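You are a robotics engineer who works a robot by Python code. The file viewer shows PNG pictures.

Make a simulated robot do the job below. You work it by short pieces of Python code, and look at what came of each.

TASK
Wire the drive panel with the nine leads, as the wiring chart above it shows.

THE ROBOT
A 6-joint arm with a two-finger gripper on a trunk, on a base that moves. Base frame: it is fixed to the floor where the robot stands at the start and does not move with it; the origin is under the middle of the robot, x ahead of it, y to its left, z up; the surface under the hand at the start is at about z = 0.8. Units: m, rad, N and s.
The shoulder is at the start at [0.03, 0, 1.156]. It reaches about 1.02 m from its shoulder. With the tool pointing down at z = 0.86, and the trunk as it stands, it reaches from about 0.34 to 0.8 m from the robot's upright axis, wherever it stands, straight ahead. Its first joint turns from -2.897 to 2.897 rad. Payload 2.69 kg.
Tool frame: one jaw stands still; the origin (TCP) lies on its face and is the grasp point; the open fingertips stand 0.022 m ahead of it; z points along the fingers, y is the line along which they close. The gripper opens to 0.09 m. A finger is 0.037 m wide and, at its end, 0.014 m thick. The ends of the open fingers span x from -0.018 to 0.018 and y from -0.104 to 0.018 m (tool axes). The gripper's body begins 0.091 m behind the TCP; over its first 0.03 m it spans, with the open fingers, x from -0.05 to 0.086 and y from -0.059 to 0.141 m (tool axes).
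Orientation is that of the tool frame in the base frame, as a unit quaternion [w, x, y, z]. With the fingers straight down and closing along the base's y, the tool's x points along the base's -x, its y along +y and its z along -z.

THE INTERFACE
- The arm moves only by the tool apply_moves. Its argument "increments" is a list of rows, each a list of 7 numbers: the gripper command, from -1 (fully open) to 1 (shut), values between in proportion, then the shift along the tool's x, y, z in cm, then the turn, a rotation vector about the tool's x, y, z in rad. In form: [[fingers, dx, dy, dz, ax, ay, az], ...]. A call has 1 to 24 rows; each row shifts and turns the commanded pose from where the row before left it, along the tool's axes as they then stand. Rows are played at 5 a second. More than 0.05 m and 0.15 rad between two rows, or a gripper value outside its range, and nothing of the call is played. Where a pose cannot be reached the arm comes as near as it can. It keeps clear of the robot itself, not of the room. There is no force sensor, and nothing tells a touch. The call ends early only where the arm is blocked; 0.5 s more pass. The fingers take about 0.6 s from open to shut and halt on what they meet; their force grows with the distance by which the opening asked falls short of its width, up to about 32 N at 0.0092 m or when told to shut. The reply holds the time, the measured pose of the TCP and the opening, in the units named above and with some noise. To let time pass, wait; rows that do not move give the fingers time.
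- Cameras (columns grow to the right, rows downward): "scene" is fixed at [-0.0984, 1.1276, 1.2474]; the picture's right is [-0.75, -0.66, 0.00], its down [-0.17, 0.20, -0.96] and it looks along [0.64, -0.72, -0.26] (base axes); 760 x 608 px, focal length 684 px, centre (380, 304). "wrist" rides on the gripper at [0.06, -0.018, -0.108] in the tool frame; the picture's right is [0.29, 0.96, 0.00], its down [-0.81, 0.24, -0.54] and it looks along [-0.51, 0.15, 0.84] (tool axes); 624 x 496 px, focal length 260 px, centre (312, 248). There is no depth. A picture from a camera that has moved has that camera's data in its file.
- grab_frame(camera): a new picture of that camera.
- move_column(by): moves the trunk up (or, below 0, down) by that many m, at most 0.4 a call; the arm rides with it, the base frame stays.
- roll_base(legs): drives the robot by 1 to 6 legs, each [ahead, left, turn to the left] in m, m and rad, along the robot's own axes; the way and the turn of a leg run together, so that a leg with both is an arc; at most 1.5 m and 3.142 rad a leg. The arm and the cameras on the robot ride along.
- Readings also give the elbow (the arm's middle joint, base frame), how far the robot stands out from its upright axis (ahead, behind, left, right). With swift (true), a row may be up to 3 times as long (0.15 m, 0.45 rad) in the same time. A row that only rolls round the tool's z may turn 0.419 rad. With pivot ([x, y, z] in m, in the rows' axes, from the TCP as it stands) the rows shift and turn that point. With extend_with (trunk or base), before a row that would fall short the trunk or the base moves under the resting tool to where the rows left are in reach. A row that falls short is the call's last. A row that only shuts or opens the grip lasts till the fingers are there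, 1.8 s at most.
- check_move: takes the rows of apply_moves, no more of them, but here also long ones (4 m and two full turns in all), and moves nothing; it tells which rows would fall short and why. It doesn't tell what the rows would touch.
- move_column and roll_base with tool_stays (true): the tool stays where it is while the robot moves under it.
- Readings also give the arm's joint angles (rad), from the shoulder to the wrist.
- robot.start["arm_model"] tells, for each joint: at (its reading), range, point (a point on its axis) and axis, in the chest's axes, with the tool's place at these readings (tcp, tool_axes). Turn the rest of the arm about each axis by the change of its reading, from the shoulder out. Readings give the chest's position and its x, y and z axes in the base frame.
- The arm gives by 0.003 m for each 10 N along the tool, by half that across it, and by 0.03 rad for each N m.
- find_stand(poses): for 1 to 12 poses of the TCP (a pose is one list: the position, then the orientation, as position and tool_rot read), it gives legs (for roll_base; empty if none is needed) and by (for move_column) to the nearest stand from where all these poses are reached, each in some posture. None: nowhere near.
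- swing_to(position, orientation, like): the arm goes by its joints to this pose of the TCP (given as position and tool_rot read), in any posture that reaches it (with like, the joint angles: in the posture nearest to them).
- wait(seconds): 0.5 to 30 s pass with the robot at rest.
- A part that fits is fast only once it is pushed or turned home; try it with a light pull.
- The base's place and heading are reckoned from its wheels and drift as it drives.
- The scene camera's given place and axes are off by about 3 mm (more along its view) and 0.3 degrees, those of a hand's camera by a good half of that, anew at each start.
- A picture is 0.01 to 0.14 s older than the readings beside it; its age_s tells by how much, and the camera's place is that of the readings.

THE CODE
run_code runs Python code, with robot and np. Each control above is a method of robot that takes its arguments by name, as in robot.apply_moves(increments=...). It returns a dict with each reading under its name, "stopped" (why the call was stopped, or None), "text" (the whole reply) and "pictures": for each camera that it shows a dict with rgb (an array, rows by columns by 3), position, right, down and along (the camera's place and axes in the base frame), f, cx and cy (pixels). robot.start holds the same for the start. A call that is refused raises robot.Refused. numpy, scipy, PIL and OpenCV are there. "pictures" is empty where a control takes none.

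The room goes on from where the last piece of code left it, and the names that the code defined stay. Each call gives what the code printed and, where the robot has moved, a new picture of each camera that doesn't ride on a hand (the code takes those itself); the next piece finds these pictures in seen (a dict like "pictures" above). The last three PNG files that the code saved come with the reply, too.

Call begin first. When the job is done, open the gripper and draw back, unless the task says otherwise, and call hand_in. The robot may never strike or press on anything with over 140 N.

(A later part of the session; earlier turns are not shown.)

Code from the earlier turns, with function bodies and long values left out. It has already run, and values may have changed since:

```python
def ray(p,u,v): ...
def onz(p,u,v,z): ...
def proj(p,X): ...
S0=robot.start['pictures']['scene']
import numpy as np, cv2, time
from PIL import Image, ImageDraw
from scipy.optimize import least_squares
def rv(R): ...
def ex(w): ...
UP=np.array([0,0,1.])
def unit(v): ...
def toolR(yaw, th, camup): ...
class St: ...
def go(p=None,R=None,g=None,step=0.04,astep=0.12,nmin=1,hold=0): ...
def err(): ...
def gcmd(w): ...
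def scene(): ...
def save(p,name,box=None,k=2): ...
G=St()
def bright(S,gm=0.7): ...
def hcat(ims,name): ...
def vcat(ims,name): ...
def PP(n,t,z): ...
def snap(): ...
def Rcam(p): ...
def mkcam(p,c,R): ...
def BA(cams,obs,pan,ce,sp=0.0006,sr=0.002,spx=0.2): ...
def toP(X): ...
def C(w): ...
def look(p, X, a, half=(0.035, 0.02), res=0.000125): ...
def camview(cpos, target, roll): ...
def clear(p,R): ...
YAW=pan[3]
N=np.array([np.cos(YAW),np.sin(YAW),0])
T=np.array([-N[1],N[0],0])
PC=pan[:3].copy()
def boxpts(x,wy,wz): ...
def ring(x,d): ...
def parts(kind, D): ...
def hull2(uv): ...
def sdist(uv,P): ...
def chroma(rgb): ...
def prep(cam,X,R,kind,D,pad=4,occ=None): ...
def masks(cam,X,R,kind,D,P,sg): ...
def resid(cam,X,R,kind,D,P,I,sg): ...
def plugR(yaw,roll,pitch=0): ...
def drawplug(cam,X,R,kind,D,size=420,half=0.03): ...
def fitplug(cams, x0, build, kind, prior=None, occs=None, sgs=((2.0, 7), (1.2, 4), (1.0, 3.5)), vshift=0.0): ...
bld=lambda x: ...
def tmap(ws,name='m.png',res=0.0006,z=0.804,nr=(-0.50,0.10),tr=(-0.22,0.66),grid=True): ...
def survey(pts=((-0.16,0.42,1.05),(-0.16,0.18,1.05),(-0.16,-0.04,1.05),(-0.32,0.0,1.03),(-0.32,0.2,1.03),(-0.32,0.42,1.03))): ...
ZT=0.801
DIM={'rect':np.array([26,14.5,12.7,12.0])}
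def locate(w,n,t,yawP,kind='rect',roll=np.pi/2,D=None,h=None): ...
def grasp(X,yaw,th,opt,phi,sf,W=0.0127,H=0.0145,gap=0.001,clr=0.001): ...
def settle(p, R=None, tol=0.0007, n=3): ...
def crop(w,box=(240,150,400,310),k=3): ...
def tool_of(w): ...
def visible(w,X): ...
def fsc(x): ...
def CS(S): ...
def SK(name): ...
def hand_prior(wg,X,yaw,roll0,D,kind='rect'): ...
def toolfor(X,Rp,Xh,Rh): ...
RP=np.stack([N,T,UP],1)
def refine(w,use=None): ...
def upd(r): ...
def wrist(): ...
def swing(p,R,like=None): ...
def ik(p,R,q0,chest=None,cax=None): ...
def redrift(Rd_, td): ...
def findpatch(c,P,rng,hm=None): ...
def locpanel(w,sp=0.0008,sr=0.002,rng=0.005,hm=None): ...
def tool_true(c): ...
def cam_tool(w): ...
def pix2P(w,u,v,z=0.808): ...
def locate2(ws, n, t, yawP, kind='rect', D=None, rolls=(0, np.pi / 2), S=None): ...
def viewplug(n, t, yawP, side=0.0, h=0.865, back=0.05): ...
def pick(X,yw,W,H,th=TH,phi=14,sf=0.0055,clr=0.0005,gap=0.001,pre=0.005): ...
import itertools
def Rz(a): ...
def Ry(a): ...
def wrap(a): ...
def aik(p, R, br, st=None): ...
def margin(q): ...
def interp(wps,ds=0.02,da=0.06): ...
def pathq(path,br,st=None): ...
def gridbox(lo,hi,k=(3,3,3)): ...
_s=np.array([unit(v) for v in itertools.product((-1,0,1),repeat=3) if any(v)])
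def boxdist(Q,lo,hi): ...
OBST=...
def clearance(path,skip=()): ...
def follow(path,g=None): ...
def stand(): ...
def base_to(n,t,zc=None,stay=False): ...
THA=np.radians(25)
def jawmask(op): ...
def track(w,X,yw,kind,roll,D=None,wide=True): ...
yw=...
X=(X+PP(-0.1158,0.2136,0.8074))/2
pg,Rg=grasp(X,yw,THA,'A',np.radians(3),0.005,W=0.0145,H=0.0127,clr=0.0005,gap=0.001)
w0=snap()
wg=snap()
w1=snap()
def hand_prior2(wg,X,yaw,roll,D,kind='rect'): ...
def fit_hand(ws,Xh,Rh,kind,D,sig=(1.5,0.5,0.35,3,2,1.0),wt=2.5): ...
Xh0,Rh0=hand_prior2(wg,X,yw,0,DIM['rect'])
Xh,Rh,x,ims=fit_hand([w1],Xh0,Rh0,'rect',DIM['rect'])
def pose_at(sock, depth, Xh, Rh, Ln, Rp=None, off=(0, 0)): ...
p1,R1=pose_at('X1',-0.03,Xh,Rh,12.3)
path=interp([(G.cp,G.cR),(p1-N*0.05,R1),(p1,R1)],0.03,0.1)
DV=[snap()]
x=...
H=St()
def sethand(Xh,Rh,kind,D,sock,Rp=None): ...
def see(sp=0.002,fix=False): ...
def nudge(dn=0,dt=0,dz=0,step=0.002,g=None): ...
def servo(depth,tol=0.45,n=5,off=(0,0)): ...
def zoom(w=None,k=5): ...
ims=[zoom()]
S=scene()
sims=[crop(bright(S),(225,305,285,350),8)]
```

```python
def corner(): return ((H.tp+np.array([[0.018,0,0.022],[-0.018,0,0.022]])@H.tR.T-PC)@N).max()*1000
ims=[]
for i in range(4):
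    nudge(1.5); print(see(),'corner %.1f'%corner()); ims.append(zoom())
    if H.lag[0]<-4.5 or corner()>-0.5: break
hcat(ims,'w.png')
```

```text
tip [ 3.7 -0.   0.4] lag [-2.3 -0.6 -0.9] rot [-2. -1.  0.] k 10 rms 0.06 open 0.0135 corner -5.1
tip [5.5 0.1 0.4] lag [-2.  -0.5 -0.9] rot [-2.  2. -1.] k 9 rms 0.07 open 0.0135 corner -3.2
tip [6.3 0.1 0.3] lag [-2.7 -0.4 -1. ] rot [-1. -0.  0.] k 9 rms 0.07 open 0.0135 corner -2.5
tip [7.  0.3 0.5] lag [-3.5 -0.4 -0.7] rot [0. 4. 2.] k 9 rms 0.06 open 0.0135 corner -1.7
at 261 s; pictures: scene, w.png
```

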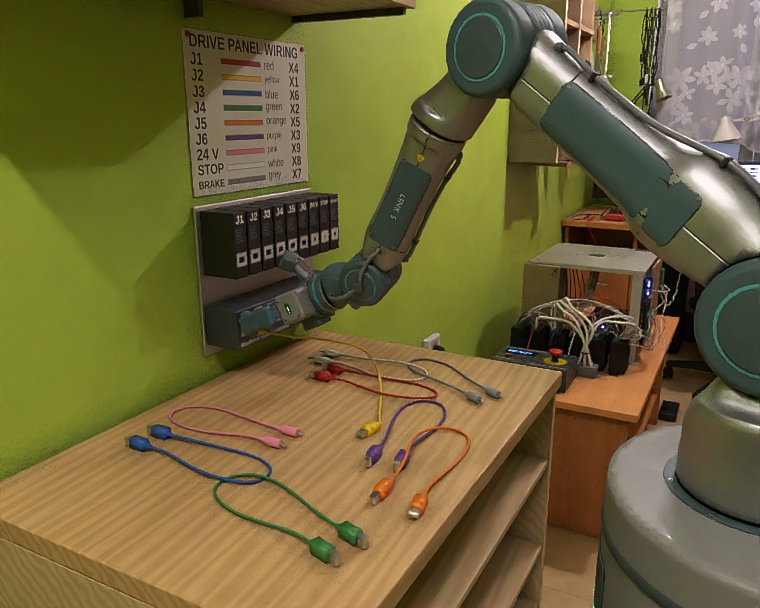

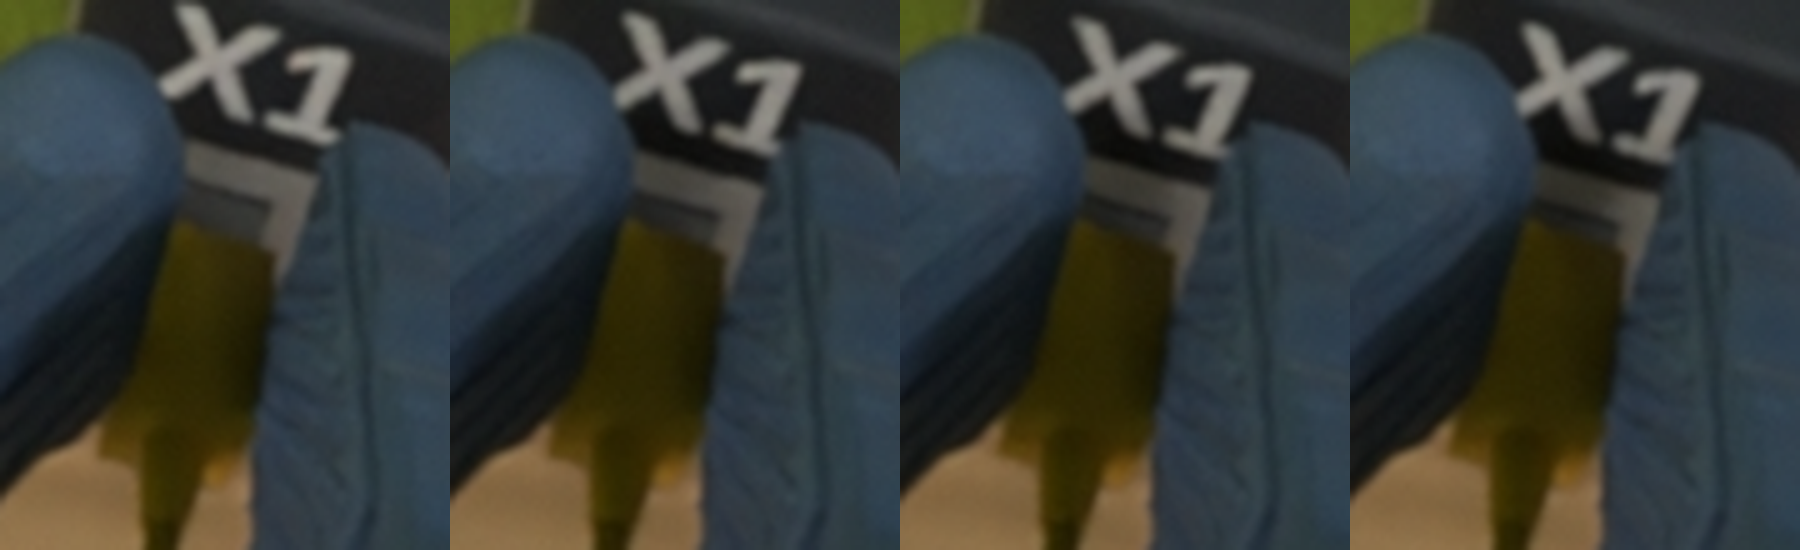

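```python
nudge(-4); print(see())
for i in range(3):
    nudge(-3); print(see())
go(G.cp-N*0.04,step=0.01)
pd,Rdn=toolfor(PP(-0.105,0.20,ZT+0.0075),plugR(YAW+0.75,0),Xh,Rh)
path=interp([(G.cp,G.cR),(pd+UP*0.06,Rdn),(pd,Rdn)],0.02,0.08); print(pathq(path,1)[0],clearance(path,('finger','thumb')))
follow(path); go(g=gcmd(0.03),hold=3); go(G.cp+UP*0.08,step=0.015)
path=interp([(G.cp,G.cR),(PP(-0.22,0.29,0.93),toolR(YAW+np.pi*0.6,np.radians(70),True)),(PP(-0.23,0.29,0.875),toolR(YAW+np.pi,np.pi/2,True))],0.03,0.1); m,qs=pathq(path,1); print(m,qs[-1],clearance(path))
```

```text
tip [7.2 0.2 0.3] lag [ 0.6 -0.4 -1.1] rot [-1. -1.  1.] k 9 rms 0.07 open 0.0135
tip [ 5.3 -0.   0.1] lag [ 1.6 -0.6 -1.3] rot [-2. -4. -1.] k 10 rms 0.08 open 0.0135
tip [ 0.2 -0.7  1.7] lag [-0.4 -1.3  0.3] rot [-0. -3. -0.] k 10 rms 0.06 open 0.0135
tip [-2.3 -0.1  0.7] lag [ 0.  -0.6 -0.7] rot [-0. -3. -0.] k 10 rms 0.06 open 0.0135
0.1536030278512439 (0.0171, 'body/table')
0.6000576719505589 [ 0.0422  0.6251  0.      1.8131 -0.002   0.7001 -0.0481] (0.052, 'finger/table')
at 273 s; pictures: scene
```

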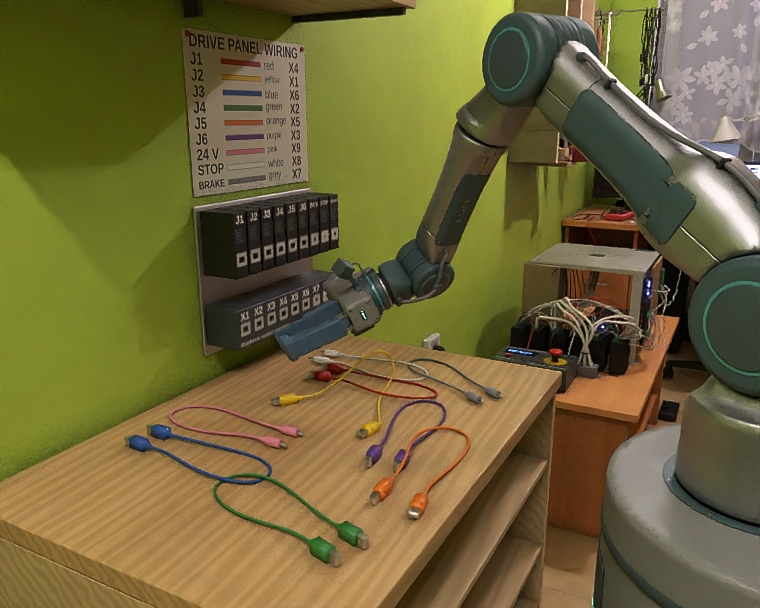

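```python
follow(path[:len(path)*2//3]); PV=[]
for p_,y_ in (((-0.135,0.31,0.855),0.0),((-0.19,0.37,0.855),1.3),((-0.19,0.26,0.875),-1.0)):
    go(PP(*p_),toolR(YAW+y_,np.radians(88),False)); PV.append(snap())
hcat([Image.fromarray(w_['rgb'][0:300]) for w_ in PV],'w.png')
cams=[C(w_) for w_ in PV]
bld=lambda x:(x[:3]/1000,plugR(x[3]/100,0),x[4:8])
x,cs,rms,sh=fitplug(cams,np.r_[PP(-0.198,0.281,0.807)*1000,(YAW+np.pi)*100,28,13,5.5,10],bld,'round',vshift=1.0,sgs=((3,10),(2,6),(1.2,4),(1.0,3.5)),occs=[jawmask(w_['open']) for w_ in PV])
print(toP(x[:3]/1000),x[3]/100-YAW,x[4:],rms,sh)
X,R,D=bld(x); hcat([drawplug(c,X,R,'round',D,560) for c in cs],'f.png')
```

```text
[-0.1987  0.2817  0.8121] 3.1322628652852007 [25.062  12.7182  4.7349  8.6109] 0.18918315013507872 [-0.0559 -3.0329 -3.4128 -1.6779  0.3742 -2.3494]
at 287 s; pictures: scene, w.png, f.png
```

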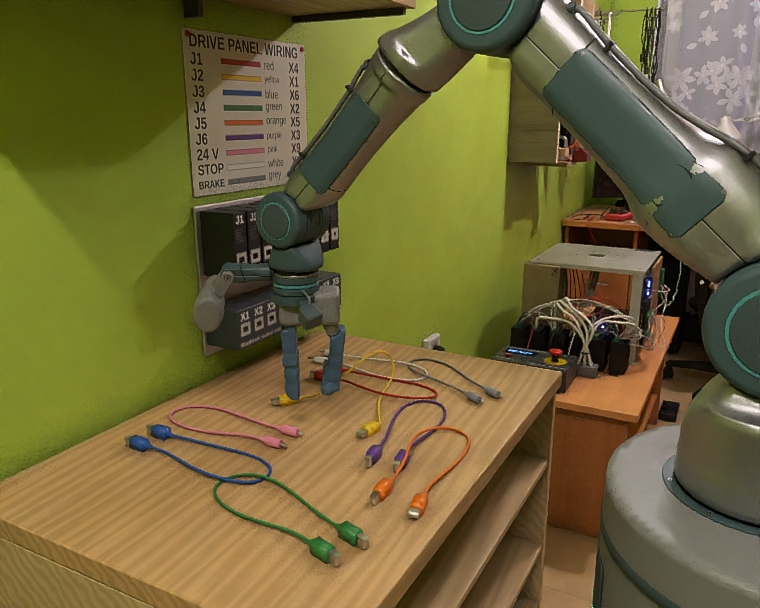

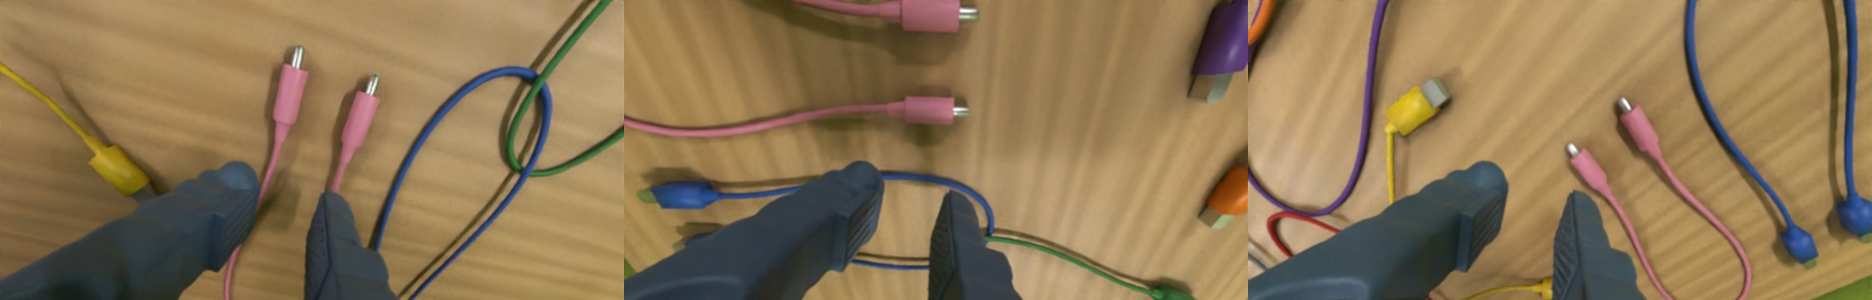

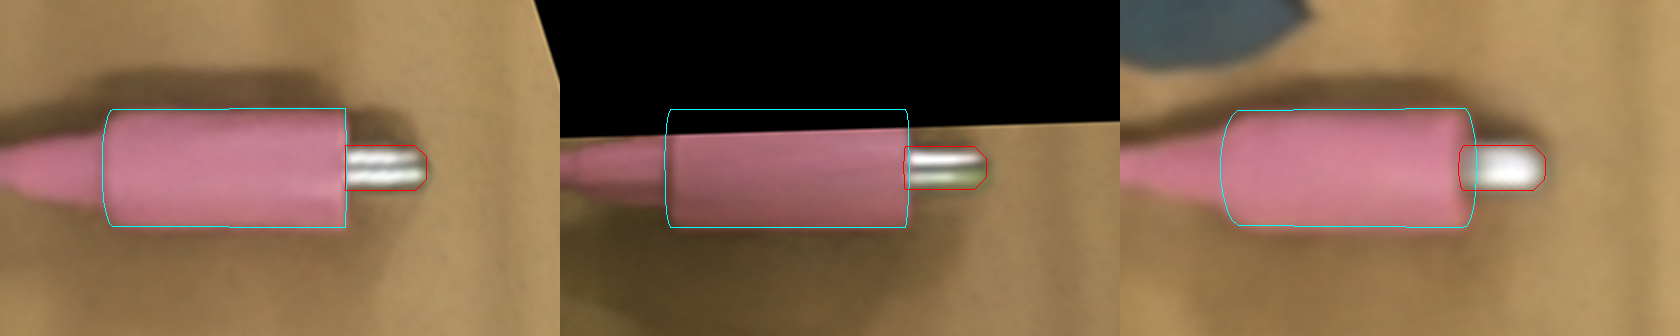

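```python
DIM['round']=np.array([26,13.0,5.5,9.5])
L=[]
for w_ in (PV[0],PV[2]):
    X,yw,im,rms=track(w_,PP(-0.198,0.281,0.8075),YAW+np.pi,'round',0); L.append((X,yw)); print(toP(X),yw-YAW,rms)
for w_ in PV:
    X,yw,im,rms=track(w_,PP(-0.198,0.32,0.8075),YAW+np.pi,'round',0); print(toP(X),yw-YAW,rms)
X=L[0][0];yw=L[0][1]
pg,Rg=grasp(X,yw,np.pi/2,'A',np.radians(15),0.005,W=0.013,H=0.0082,clr=0.0003,gap=0.0012)
go(pg+UP*0.04,Rg,g=gcmd(0.018)); w_=snap(); X,yw,im,rms=track(w_,X,yw,'round',0); print(toP(X),yw-YAW,rms)
pg,Rg=grasp(X,yw,np.pi/2,'A',np.radians(15),0.005,W=0.013,H=0.0082,clr=0.0003,gap=0.0012)
go(pg+UP*0.004,Rg,g=gcmd(0.016),step=0.015); print(settle(pg,Rg)); ims=[crop(snap(),(255,175,355,275),5)]
for ww in (0.008,0.005):
    go(g=gcmd(ww),hold=3); print(G.open,err()); ims.append(crop(snap(),(255,175,355,275),5))
hcat(ims,'w.png')
```

```text
[-0.1997  0.2811  0.8075] 3.129477002235349 0.1750391070104441
[-0.1984  0.2822  0.8075] 3.1362514489561826 0.1635078782665178
[-0.1993  0.321   0.8075] 3.126308487196385 0.18461181792900702
[-0.1971  0.3202  0.8075] 3.120935673915813 0.1970617045252344
[-0.1981  0.3224  0.8075] 3.132502031065442 0.21406405270473522
[-0.1988  0.2818  0.8075] 3.135799535791205 0.175112494701838
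[-0.4439 -0.1894  0.6496]
0.0085 meas-cmd mm [-0.4 -0.2  0.3] mrad [ 2.1  2.1 -4.3]
0.0067 meas-cmd mm [ 0.2 -1.2 -0.1] mrad [ 1.9  4.3 -6.1]
at 294 s; pictures: scene, w.png
```

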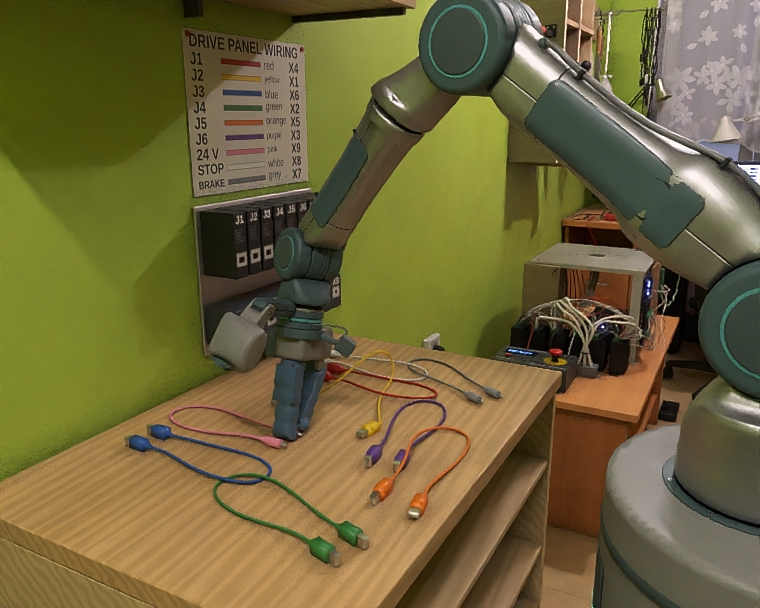

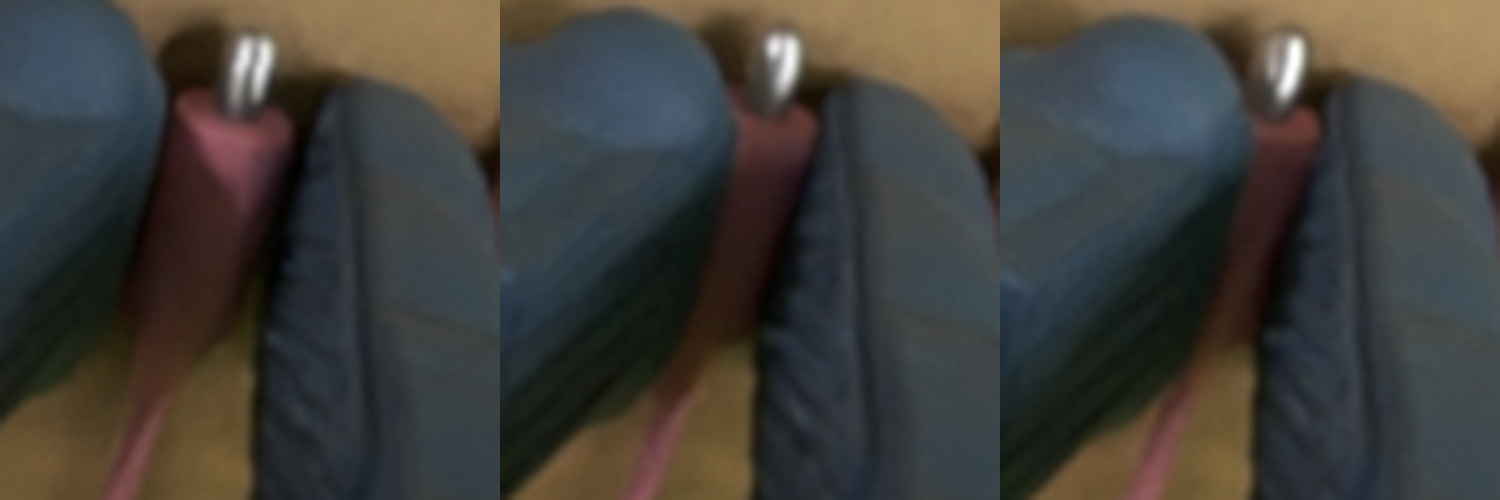

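```python
go(G.cp+UP*0.003,step=0.002); ims=[crop(snap(),(255,175,355,275),5)]; print(G.open)
go(G.cp-N*0.03+T*0.01,step=0.01); ims.append(crop(snap(),(255,175,355,275),5)); print(G.open)
hcat(ims,'w.png')
```

```text
0.0067
0.0067
at 295 s; pictures: scene, w.png
```

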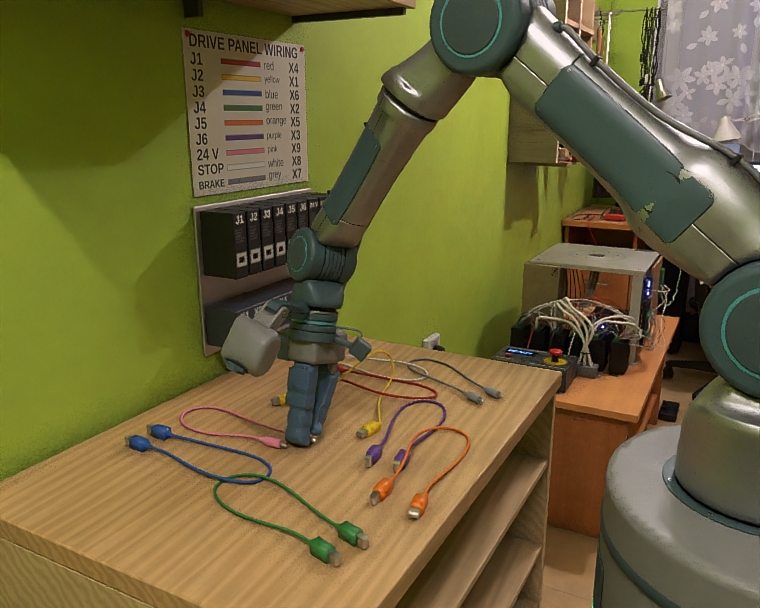

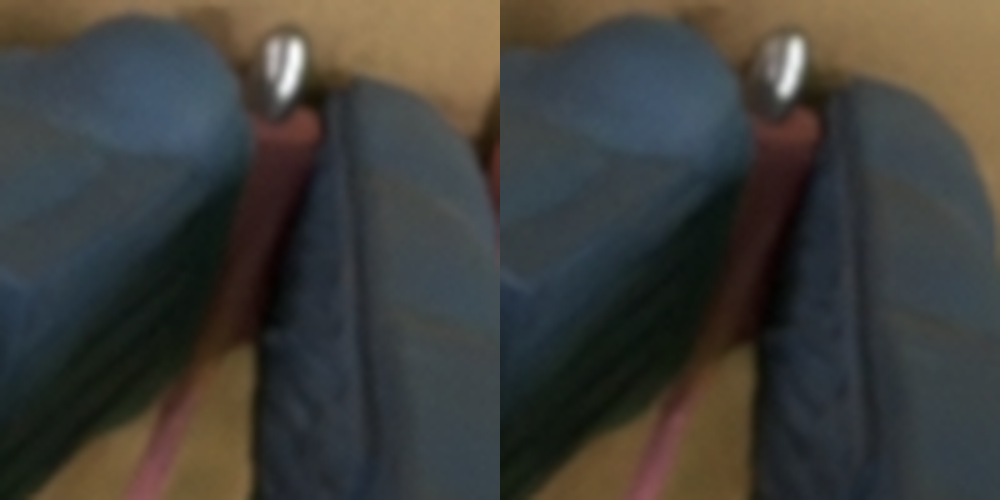

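```python
def stands(path,br=1,ns=(-0.77,-0.82,-0.88,-0.95,-1.02),ts=np.arange(-0.15,0.56,0.05),zs=(0.97,1.07,1.17,1.27,1.37),good=0.15,top=3):
    cur=stand(); out=[]
    ends=[path[0],path[-1]]
    for st in [tuple(cur)]+[(cur[0],cur[1],z) for z in zs]+list(itertools.product(ns,ts,zs)):
        if min(margin(aik(p,R,br,st)) for p,R in ends)<0: continue
        m,qs=pathq(path,br,st)
        cost=np.hypot(st[0]-cur[0],st[1]-cur[1])+0.3*abs(st[2]-cur[2])+(0.15 if np.hypot(st[0]-cur[0],st[1]-cur[1])>0.01 else 0)
        out.append((-min(m,good)*10+cost,round(float(m),2),tuple(round(float(v),3) for v in st)))
    out.sort(); return [o[1:] for o in out[:top]]
def lowpose(X,yw,kind,roll=0,sf=0.004,th=None,phi=2,clr=0.0,gap=0.001):
    D=DIM[kind]
    if kind!='rect': W=D[1]/1000;Hh=W/2
    elif abs(np.sin(roll))>0.7: W,Hh=D[2]/1000,D[1]/1000
    else: W,Hh=D[1]/1000,D[2]/1000
    return grasp(X,yw,THA if th is None else th,'A',np.radians(phi),sf,W=W,H=Hh,clr=clr,gap=gap)
for hd in (110,125,140,160):
    pg,Rg=lowpose(PP(-0.29,0.345,0.8075),YAW+np.radians(hd),'round')
    print(hd,clearance([(pg,Rg)],('finger','thumb')),stands([(pg,Rg),(pg+UP*0.1,Rg)]))
pg,Rg=grasp(PP(-0.285,0.36,0.8075),YAW+np.radians(125),np.pi/2,'A',np.radians(15),0.005,W=0.013,H=0.0082,clr=0.003,gap=0)
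pm,Rm=grasp(PP(-0.265,0.31,0.8075),YAW+np.radians(155),np.pi/2,'A',np.radians(15),0.005,W=0.013,H=0.0082,clr=0.004,gap=0)
follow(interp([(G.cp,G.cR),(pm,Rm),(pg,Rg)],0.01,0.08)); print(G.open)
go(G.cp-UP*0.002); go(g=gcmd(0.018),hold=3); go(G.cp+UP*0.05,step=0.015)
go(PP(-0.20,0.33,0.93),toolR(YAW,np.radians(88),False)); w=snap(); save(w,'w.png',(0,0,624,330),1.5)
```

```text
110 (0.0153, 'body/table') [(0.42, (-0.798, 0.32, 1.067)), (0.42, (-0.798, 0.32, 1.07)), (0.31, (-0.798, 0.32, 0.97))]
125 (0.0153, 'body/table') [(0.26, (-0.798, 0.32, 1.067)), (0.26, (-0.798, 0.32, 1.07)), (0.36, (-0.798, 0.32, 1.17))]
140 (0.0153, 'body/table') [(0.21, (-0.798, 0.32, 1.17)), (0.22, (-0.798, 0.32, 1.27)), (0.2, (-0.77, 0.3, 1.07))]
160 (0.0153, 'body/table') [(0.15, (-0.77, 0.3, 1.17)), (0.16, (-0.77, 0.3, 1.27)), (0.17, (-0.77, 0.25, 1.17))]
0.0064
at 304 s; pictures: scene, w.png
```

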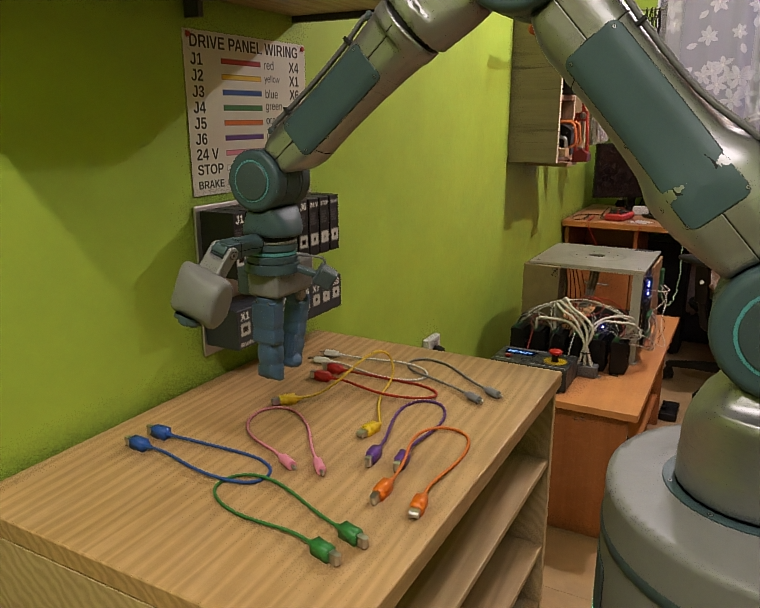

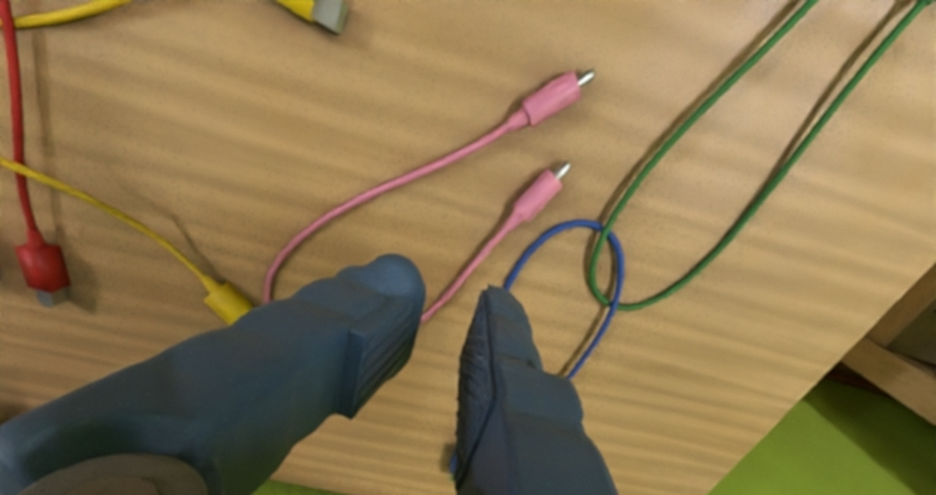

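```python
def goto_high(p,R,br=1):
    # free hand: rise, then go to a pose high over the table by a straight path if one exists, else by a joint swing
    path=interp([(G.cp,G.cR),(p,R)],0.04,0.12)
    if np.sign(G.q[5])==br and pathq(path,br)[0]>0.03 and clearance(path)[0]>0.03: follow(path)
    else: swing(p,R,aik(p,R,br))
def lowpick(X,yw,kind,roll=0,sf=0.004,th=None,phi=None,br=1,high=0.16,pre=0.03,close=True):
    th=np.radians(23.5 if kind!='rect' else 25) if th is None else np.radians(th); phi=(4 if kind!='rect' else 2) if phi is None else phi
    D=DIM[kind]; W=(D[2] if (kind=='rect' and abs(np.sin(roll))>0.7) else D[1])/1000
    LP=lambda gap:lowpose(X,yw,kind,roll,sf,th,phi,0.0,gap)
    pg,Rg=LP(0.004); print('clear',clearance([(pg,Rg),(pg+UP*high,Rg)],('finger','thumb')),'margin',round(pathq([(pg,Rg),(pg+UP*high,Rg)],br)[0],2))
    if high: goto_high(pg+UP*high,Rg,br)
    ims=[];Xs=[]
    for dz,op,gap in ((0.05,pre+0.005,0.004),(0.02,pre,0.004),(0.008,W+0.009,0.002)):
        pg,Rg=LP(gap); go(pg+UP*dz,Rg,g=gcmd(op),step=0.025 if dz>0.03 else 0.01,hold=1); w_=snap()
        Xn,ywn,im,rms=track(w_,X,yw,kind,roll); ims.append(im); print(dz,toP(Xn),round(ywn-YAW,3),round(rms,2),err())
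        if np.linalg.norm(Xn-X)>0.012 or abs(ywn-yw)>0.25:
            hcat(ims,'f.png'); save(w_,'w.png',(100,50,520,400),2); raise RuntimeError('plug moved or lost')
        X,yw=Xn,ywn; Xs.append(X)
    if np.linalg.norm(Xs[-1]-Xs[-2])<0.003: X=(Xs[-1]+Xs[-2])/2
    pg,Rg=LP(0.001); go(pg+UP*0.003,Rg,g=gcmd(W+0.005),step=0.005); e=settle(pg+UP*0.0003,Rg); w0=snap()
    X,yw,im,rms=track(w0,X,yw,kind,roll,wide=False); ims.append(im); hcat(ims,'f.png')
    tp,tR=tool_of(w0); a=plugR(yw,0)[:,0]; sfa=(tp+tR@[0.018,0,0.022]-X)@a; print('settle',e.round(1),'sf %.1f'%(sfa*1000))
    if not close: return
    ops=[]
    for ww in (W-0.003,0): go(g=gcmd(ww),hold=3); ops.append(G.open)
    wg=snap(); Xh0,Rh0=hand_prior2(w0,X,yw,roll,D,kind)
    go(G.cp+UP*0.04,step=0.01); w1=snap(); ops.append(G.open); print('openings',ops)
    Xh,Rh,x,im=fit_hand([w1],Xh0,Rh0,kind,D); print('in hand',x.round(1),(Xh*1000).round(1))
    hcat([crop(w_,(250,190,350,290),4) for w_ in (w0,wg,w1)]+im,'w.png')
    H.X0=Xh0;H.R0=Rh0;H.X=Xh;H.R=Rh;H.kind=kind;H.D=D;H.w1=w1
def guess(w,sh,rear,k=1.0,z=0.8075):
    a=onz(C(w),sh[0]/k,sh[1]/k,z); b=onz(C(w),rear[0]/k,rear[1]/k,z); return a,np.arctan2(*(a-b)[1::-1])
X,yw=guess(w,(578,84),(525,114),1.5); X,yw,im,rms=track(w,X,yw,'round',0); print(toP(X),yw-YAW)
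pg,Rg=lowpose(X,yw,'round'); print(stands([(pg,Rg),(pg+UP*0.16,Rg)]))
base_to(-0.798,0.32,1.15)
lowpick(X,yw,'round')
```

```text
[-0.2893  0.3555  0.8075] 2.3487487760579797
[(0.22, (-0.798, 0.319, 1.17)), (0.3, (-0.798, 0.319, 1.27)), (0.18, (-0.77, 0.3, 1.07))]
clear (0.0102, 'body/table') margin 0.18
0.05 [-0.2881  0.3566  0.8075] 2.348 0.22 meas-cmd mm [ 0.1 -0.2  1.1] mrad [ 1.8 -3.6  1.1]
0.02 [-0.287   0.355   0.8075] 2.334 0.25 meas-cmd mm [-1.  -0.  -0.3] mrad [ 4.2 -1.4  0.5]
0.008 [-0.287   0.3551  0.8075] 2.34 0.23 meas-cmd mm [-0.2  1.  -0.6] mrad [ 4.6 -0.1  6.9]
settle [-0.9 -0.2  0.2] sf 5.8
openings [0.0104, 0.0091, 0.0091]
in hand [ 0.6 -0.2  0.  -0.1 -2.1 -0.1] [-7.5 -6.8 27.2]
at 318 s; pictures: scene, f.png, w.png
```

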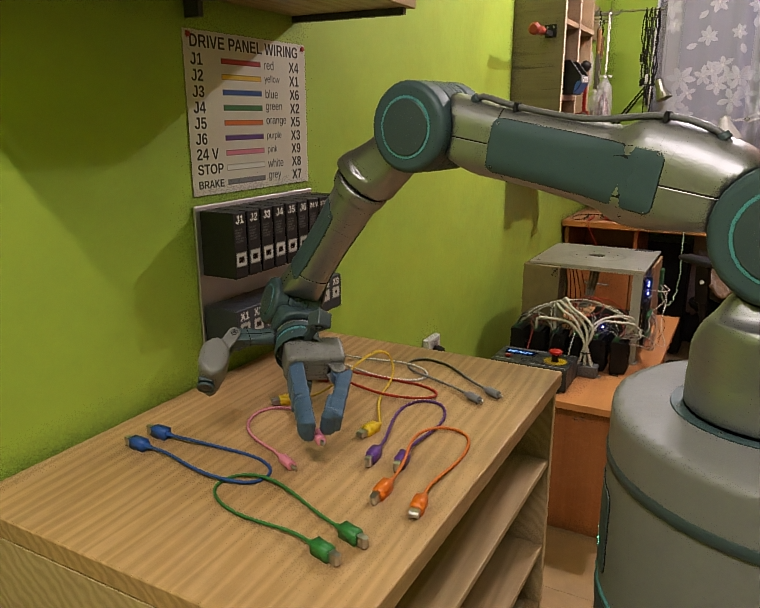

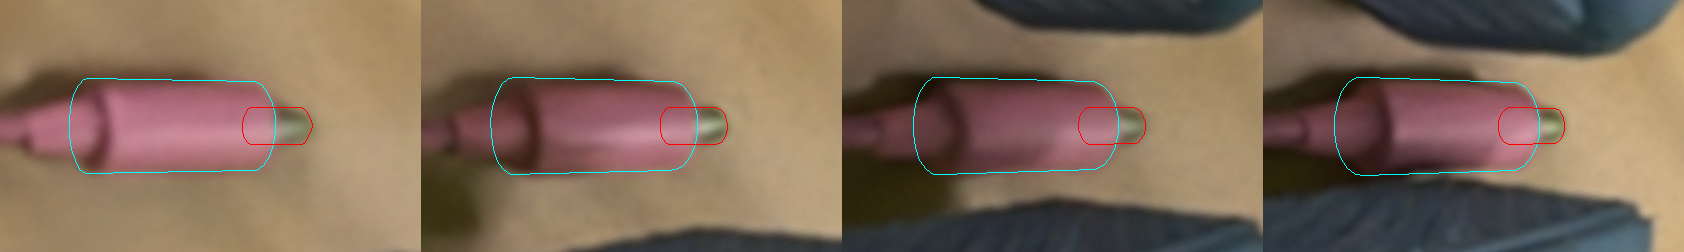

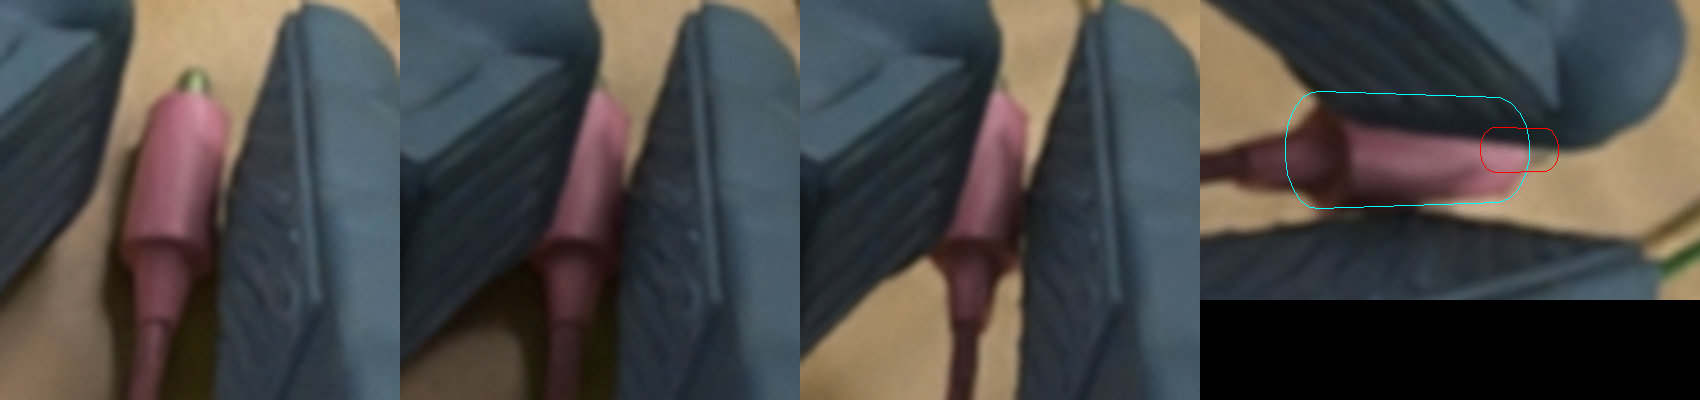

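```python
def onn(c,u,v,n):
    o,d=ray(c,u,v); k=(n-toP(o)[0])/(d@N); return toP(o+d*k)
def ont(c,u,v,t):
    o,d=ray(c,u,v); k=(t-toP(o)[1])/(d@T); return toP(o+d*k)
c=CS(S0); a=onn(c,293,19,0.06); print(a,ont(c,406,13,a[1]),ont(c,414,6,a[1]-0.05),onn(c,192,15,0.06))
def plugpose(n,t,z,hd,roll=0,pitch=0):
    Rp=plugR(YAW+np.radians(hd),np.radians(roll),np.radians(pitch)); return toolfor(PP(n,t,z),Rp,H.X,H.R)
def carry(wps,br=1,run=True,ds=0.03,skip=()):
    # waypoints of the held plug, interpolated about the plug
    cur=(G.cp+G.cR@H.X,G.cR@H.R)
    pl=interp([cur]+[(PP(*w_[:3]),plugR(YAW+np.radians(w_[3]),np.radians(w_[4] if len(w_)>4 else 0),np.radians(w_[5] if len(w_)>5 else 0))) for w_ in wps],ds,0.09)
    path=[toolfor(X_,R_,H.X,H.R) for X_,R_ in pl]; m,qs=pathq(path,br); cl=clearance(path,skip); print('margin %.2f'%m,cl)
    if run:
        if m<0.02 or cl[0]<0.004: raise RuntimeError('path not safe')
        follow(path)
    return path
carry([(-0.28,0.34,1.0,125),(-0.30,0.30,1.15,90),(-0.32,0.25,1.27,60)])
w=snap(); print(G.open); crop(w,(250,190,350,290),4).save('w.png')
```

```text
[ 0.06   -0.1075  1.4151] [-0.1728 -0.1075  1.4109] [-0.1635 -0.1575  1.4287] [0.06   0.1577 1.392 ]
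margin 0.23 (0.0178, 'block/shelf')
0.0089
at 323 s; pictures: scene, w.png
```

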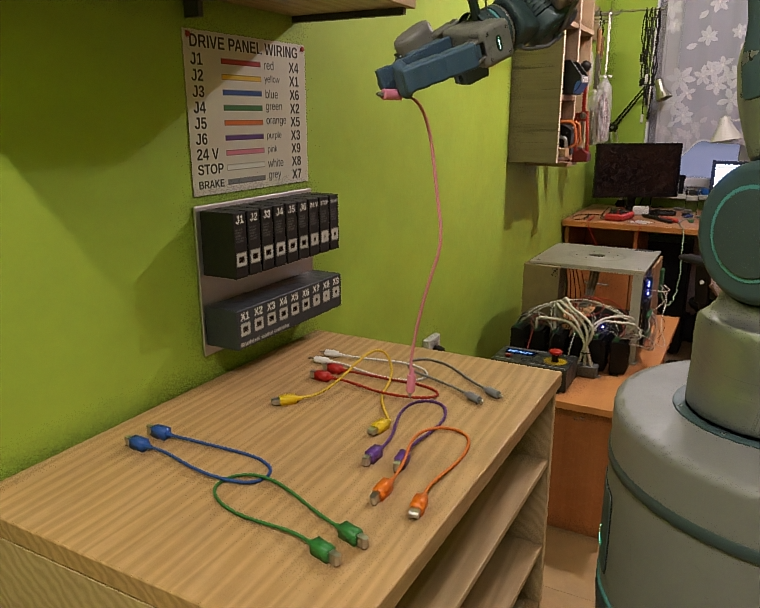

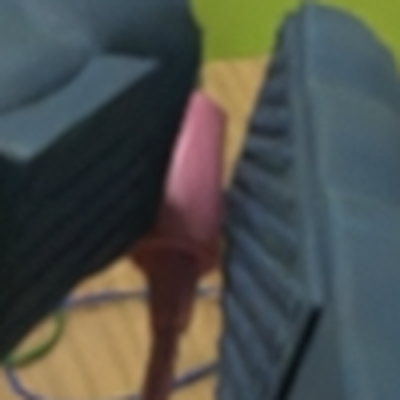

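```python
OBST['shelf']=([-.19,-.2,1.39],[.07,.3,1.5])
def scene_tool(S,w):
    # the scene camera in tool axes
    tp,tR=tool_of(w); c=CS(S); return mkcam(c,tR.T@(c['position']-tp),tR.T@Rcam(c))
PADO=np.array([[-.018,0,-.04],[-.018,0,.022],[.018,0,.022],[.018,0,-.04]])
def sideview(S,w,X,R,size=700):
    c=scene_tool(S,w); c['rgb']=bright(S)['rgb']; half=0.04
    im=drawplug(c,X,R,H.kind,H.D,size,half); dr=ImageDraw.Draw(im)
    cc=X-R[:,0]*0.007; d=unit(cc-c['position']); U=unit(R[:,0]-d*(R[:,0]@d)); V=np.cross(U,d); res=2*half/size
    Q=PADO-c['position']; Q=c['position']+Q*(((cc-c['position'])@d)/(Q@d))[:,None]-cc
    dr.line([tuple(v) for v in np.stack([(Q@U+half)/res,(half*0.6-Q@V)/res],1)],fill='yellow'); return im
S=scene()
Xh,Rh,x,im=fit_hand([w],H.X,H.R,'round',DIM['round'],sig=(1,0.5,0.5,0.1,2,5)); print(x.round(2),Xh*1000)
hcat(im+[sideview(S,w,Xh,Rh)],'f.png')
```

```text
[ 0.63 -0.03 -0.03  0.   -3.97 -5.77] [-8.2176 -7.5886 28.1371]
at 327 s; pictures: f.png
```

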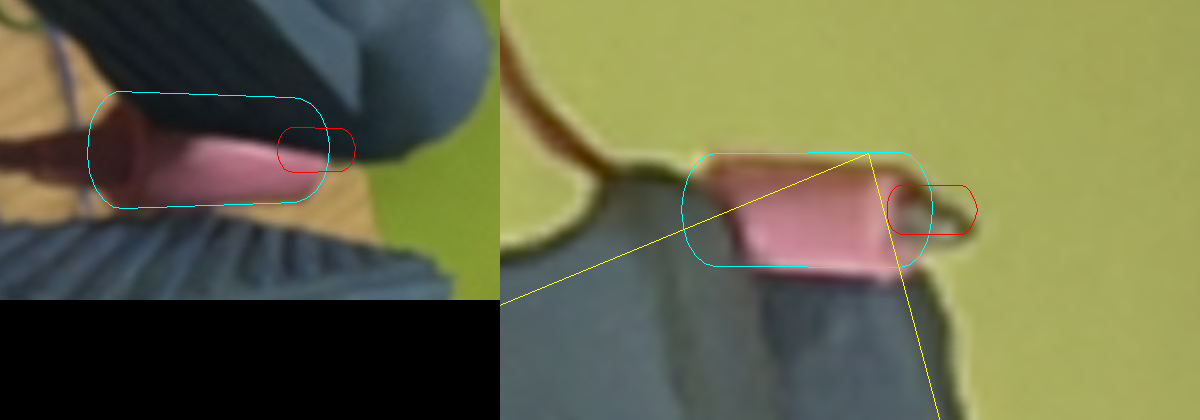

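```python
def thumbpts(op):
    zc=-0.084+np.sqrt(0.094**2-(0.0425-op)**2); c=np.array([0,-(op+0.0095),zc])
    P=[c+[sx*0.0125,0,0]+0.0098*v for sx in(-1,1) for v in _s]
    for sx in(-1,1): P+=[[sx*0.0155,-(op+0.032),zc+0.006],[sx*0.0155,-0.07,-0.075],[sx*0.0155,-0.045,-0.07]]
    return np.array(P)
def scene_occ(c,op):
    m=np.zeros(c['rgb'].shape[:2],np.uint8)
    P=thumbpts(op) if c['position'][1]<0 else gridbox([-.018,0,-.09],[.018,.018,.022],(2,2,2))
    cv2.fillConvexPoly(m,np.round(hull2(proj(c,P))-0.5).astype(np.int32),1); return cv2.dilate(m,np.ones((3,3),np.uint8))>0
def fit_hand2(ws,Ss,Xh,Rh,sig=(1.5,0.7,0.7,3,4,3),wt=2.0,vs=0.8):
    kind,D=H.kind,H.D
    a=Rh[:,0]; yv=np.array([0,1.,0]); pr=np.cross(a,yv); B=np.stack([a,yv,pr],1); Bw=np.stack([a,pr,yv],1); c0=Xh-a*0.018
    def b(x):
        dR=ex(Bw@x[3:6]/100); return c0+B@x[:3]/1000+dR@(Xh-c0),dR@Rh,D
    wc=[cam_tool(w) for w in ws]; sc=[scene_tool(S,w) for S,w in Ss]
    occ=[jawmask(w['open']) for w in ws]+[scene_occ(c,w['open']) for c,(S,w) in zip(sc,Ss)]
    def cams(x): 
        out=list(wc)
        for k,c in enumerate(sc):
            d=dict(c); d['cx']=c['cx']+x[6+2*k]; d['cy']=c['cy']+x[7+2*k]; out.append(d)
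        return out
    x=np.zeros(6+2*len(sc)); sg0=np.r_[sig,[vs]*2*len(sc)]
    for sg,pad in ((1.5,4.5),(0.9,3)):
        X,R,_=b(x); dat=[prep(c,X,R,kind,D,pad,o) for c,o in zip(cams(x),occ)]
        def f(x):
            X,R,_=b(x); return np.concatenate([resid(c,X,R,kind,D,P,I,sg)*0.3 for c,(P,I) in zip(cams(x),dat)]+[np.repeat(x/sg0,9)*wt/3])
        def jac(x):
            f0=f(x); return np.stack([(f(x+0.03*e)-f0)/0.03 for e in np.eye(len(x))],1)
        x=least_squares(f,x,jac=jac,loss='soft_l1',max_nfev=20).x
    X,R,_=b(x); print('in hand',x.round(1),'tip',((X+R[:,0]*D[3]/1000)*1000).round(1))
    return X,R,[drawplug(c,X,R,kind,D,400) for c in cams(x)]
Ss=[(S,w)]
carry([(-0.34,0.05,1.28,40),(-0.36,-0.085,1.28,25)]); upd(robot.wait(seconds=2))
Sx=scene(); carry([(-0.36,-0.085,1.235,25)],ds=0.01); Sy=scene()
hcat([crop(bright(s_),(420,40,600,420),2.2) for s_ in (Sx,Sy)],'s.png')
```

```text
margin 0.52 (0.0609, 'block/shelf')
margin 0.59 (0.1766, 'finger/shelf')
at 338 s; pictures: scene, s.png
```

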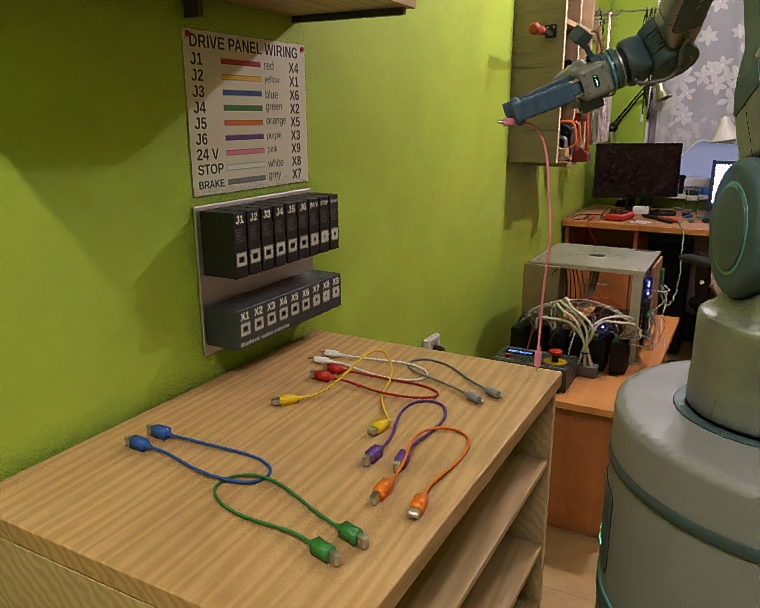

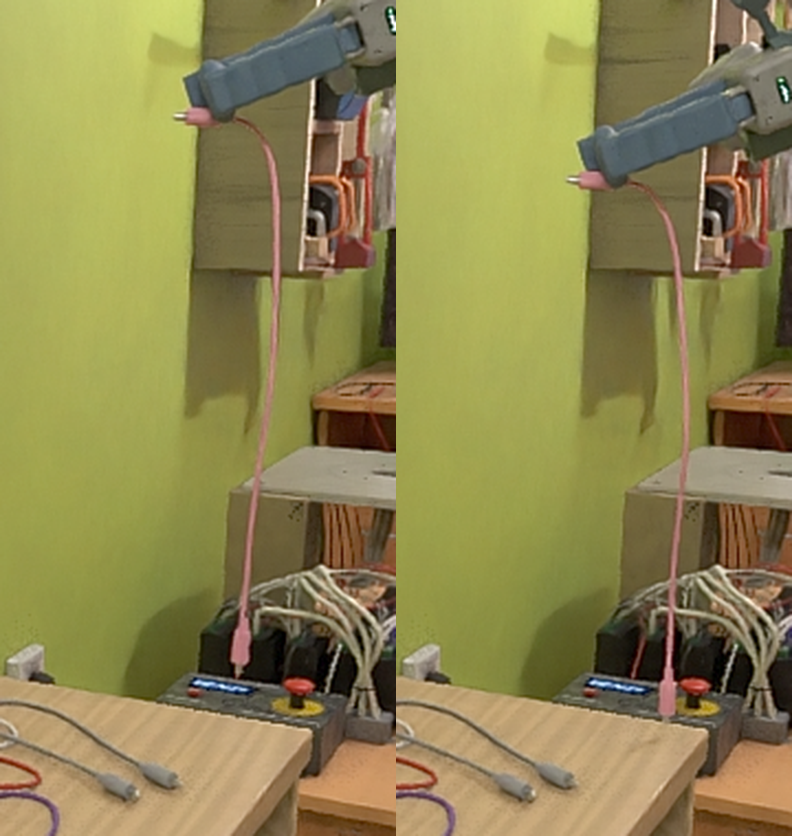

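```python
upd(robot.wait(seconds=2))
carry([(-0.345,-0.085,1.21,25),(-0.28,-0.09,1.185,25),(-0.20,-0.095,1.13,25),(-0.13,-0.10,1.05,30),(-0.10,-0.10,0.97,35)],ds=0.02)
ws=[];Ss=[]
for wp_ in ((-0.10,-0.10,0.93,40),(-0.09,-0.10,0.88,40)):
    carry([wp_]); w_=snap(); ws.append(w_); Ss.append((scene(),w_))
    c,x,k,rms=locpanel(w_,0.003,0.002,0.006,jawmask(w_['open'])); print((x*1000).round(1),k,rms)
    if k>5: w_.update(mkcam(w_,w_['position']+x[:3],ex(x[3:])@Rcam(w_)))
Xh,Rh,ims=fit_hand2(ws,Ss,H.X,H.R); hcat(ims,'f.png'); print(G.open)
```

```text
margin 0.58 (0.0829, 'finger/panel')
margin 0.39 (0.0816, 'finger/panel')
[ 0.6 -2.7 -0.1  0.1 -0.3  0.8] 24 0.10023079530757746
margin 0.24 (0.0704, 'thumb/table')
[ 0.7 -0.7 -0.1 -2.1 -0.1  2.1] 16 0.0717886471320184
in hand [ 1.  -0.1 -0.2 -0.1 -8.9 -0.7 -0.1 -0.1  0.3 -0.8] tip [-3.5 -9.6 36.7]
0.0089
at 350 s; pictures: scene, f.png
```

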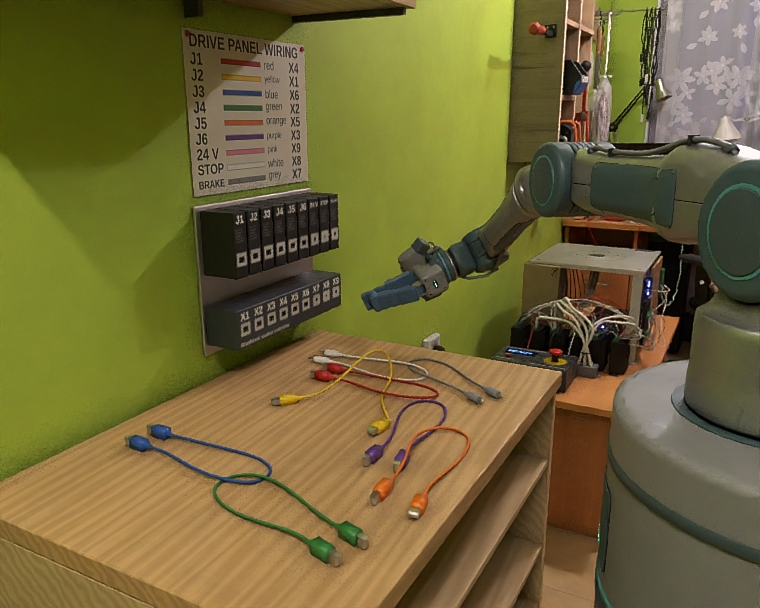

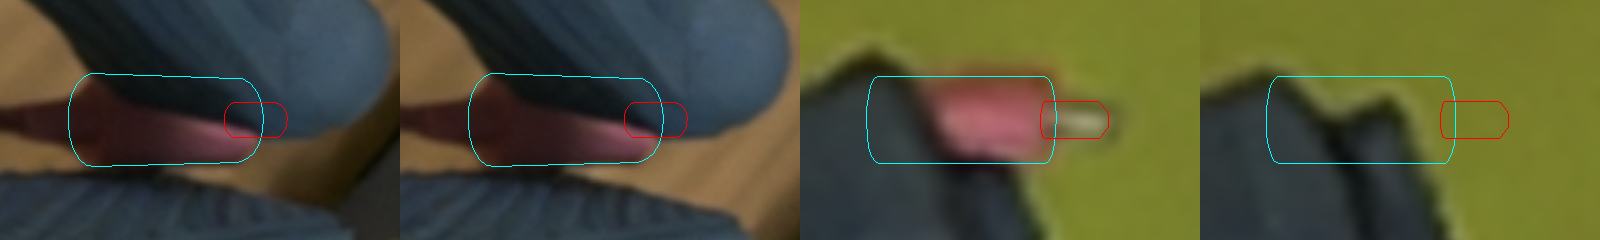

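```python
upd(robot.wait(seconds=0.5)); print(G.open)
w=snap()
hcat([crop(bright(s_),(330,230,600,420),3) for s_,_ in Ss],'s.png')
hcat([Image.fromarray(w_['rgb']) for w_ in (ws[0],ws[1],w)],'w.png')
```

```text
0.0002
at 350 s; pictures: scene, s.png, w.png
```

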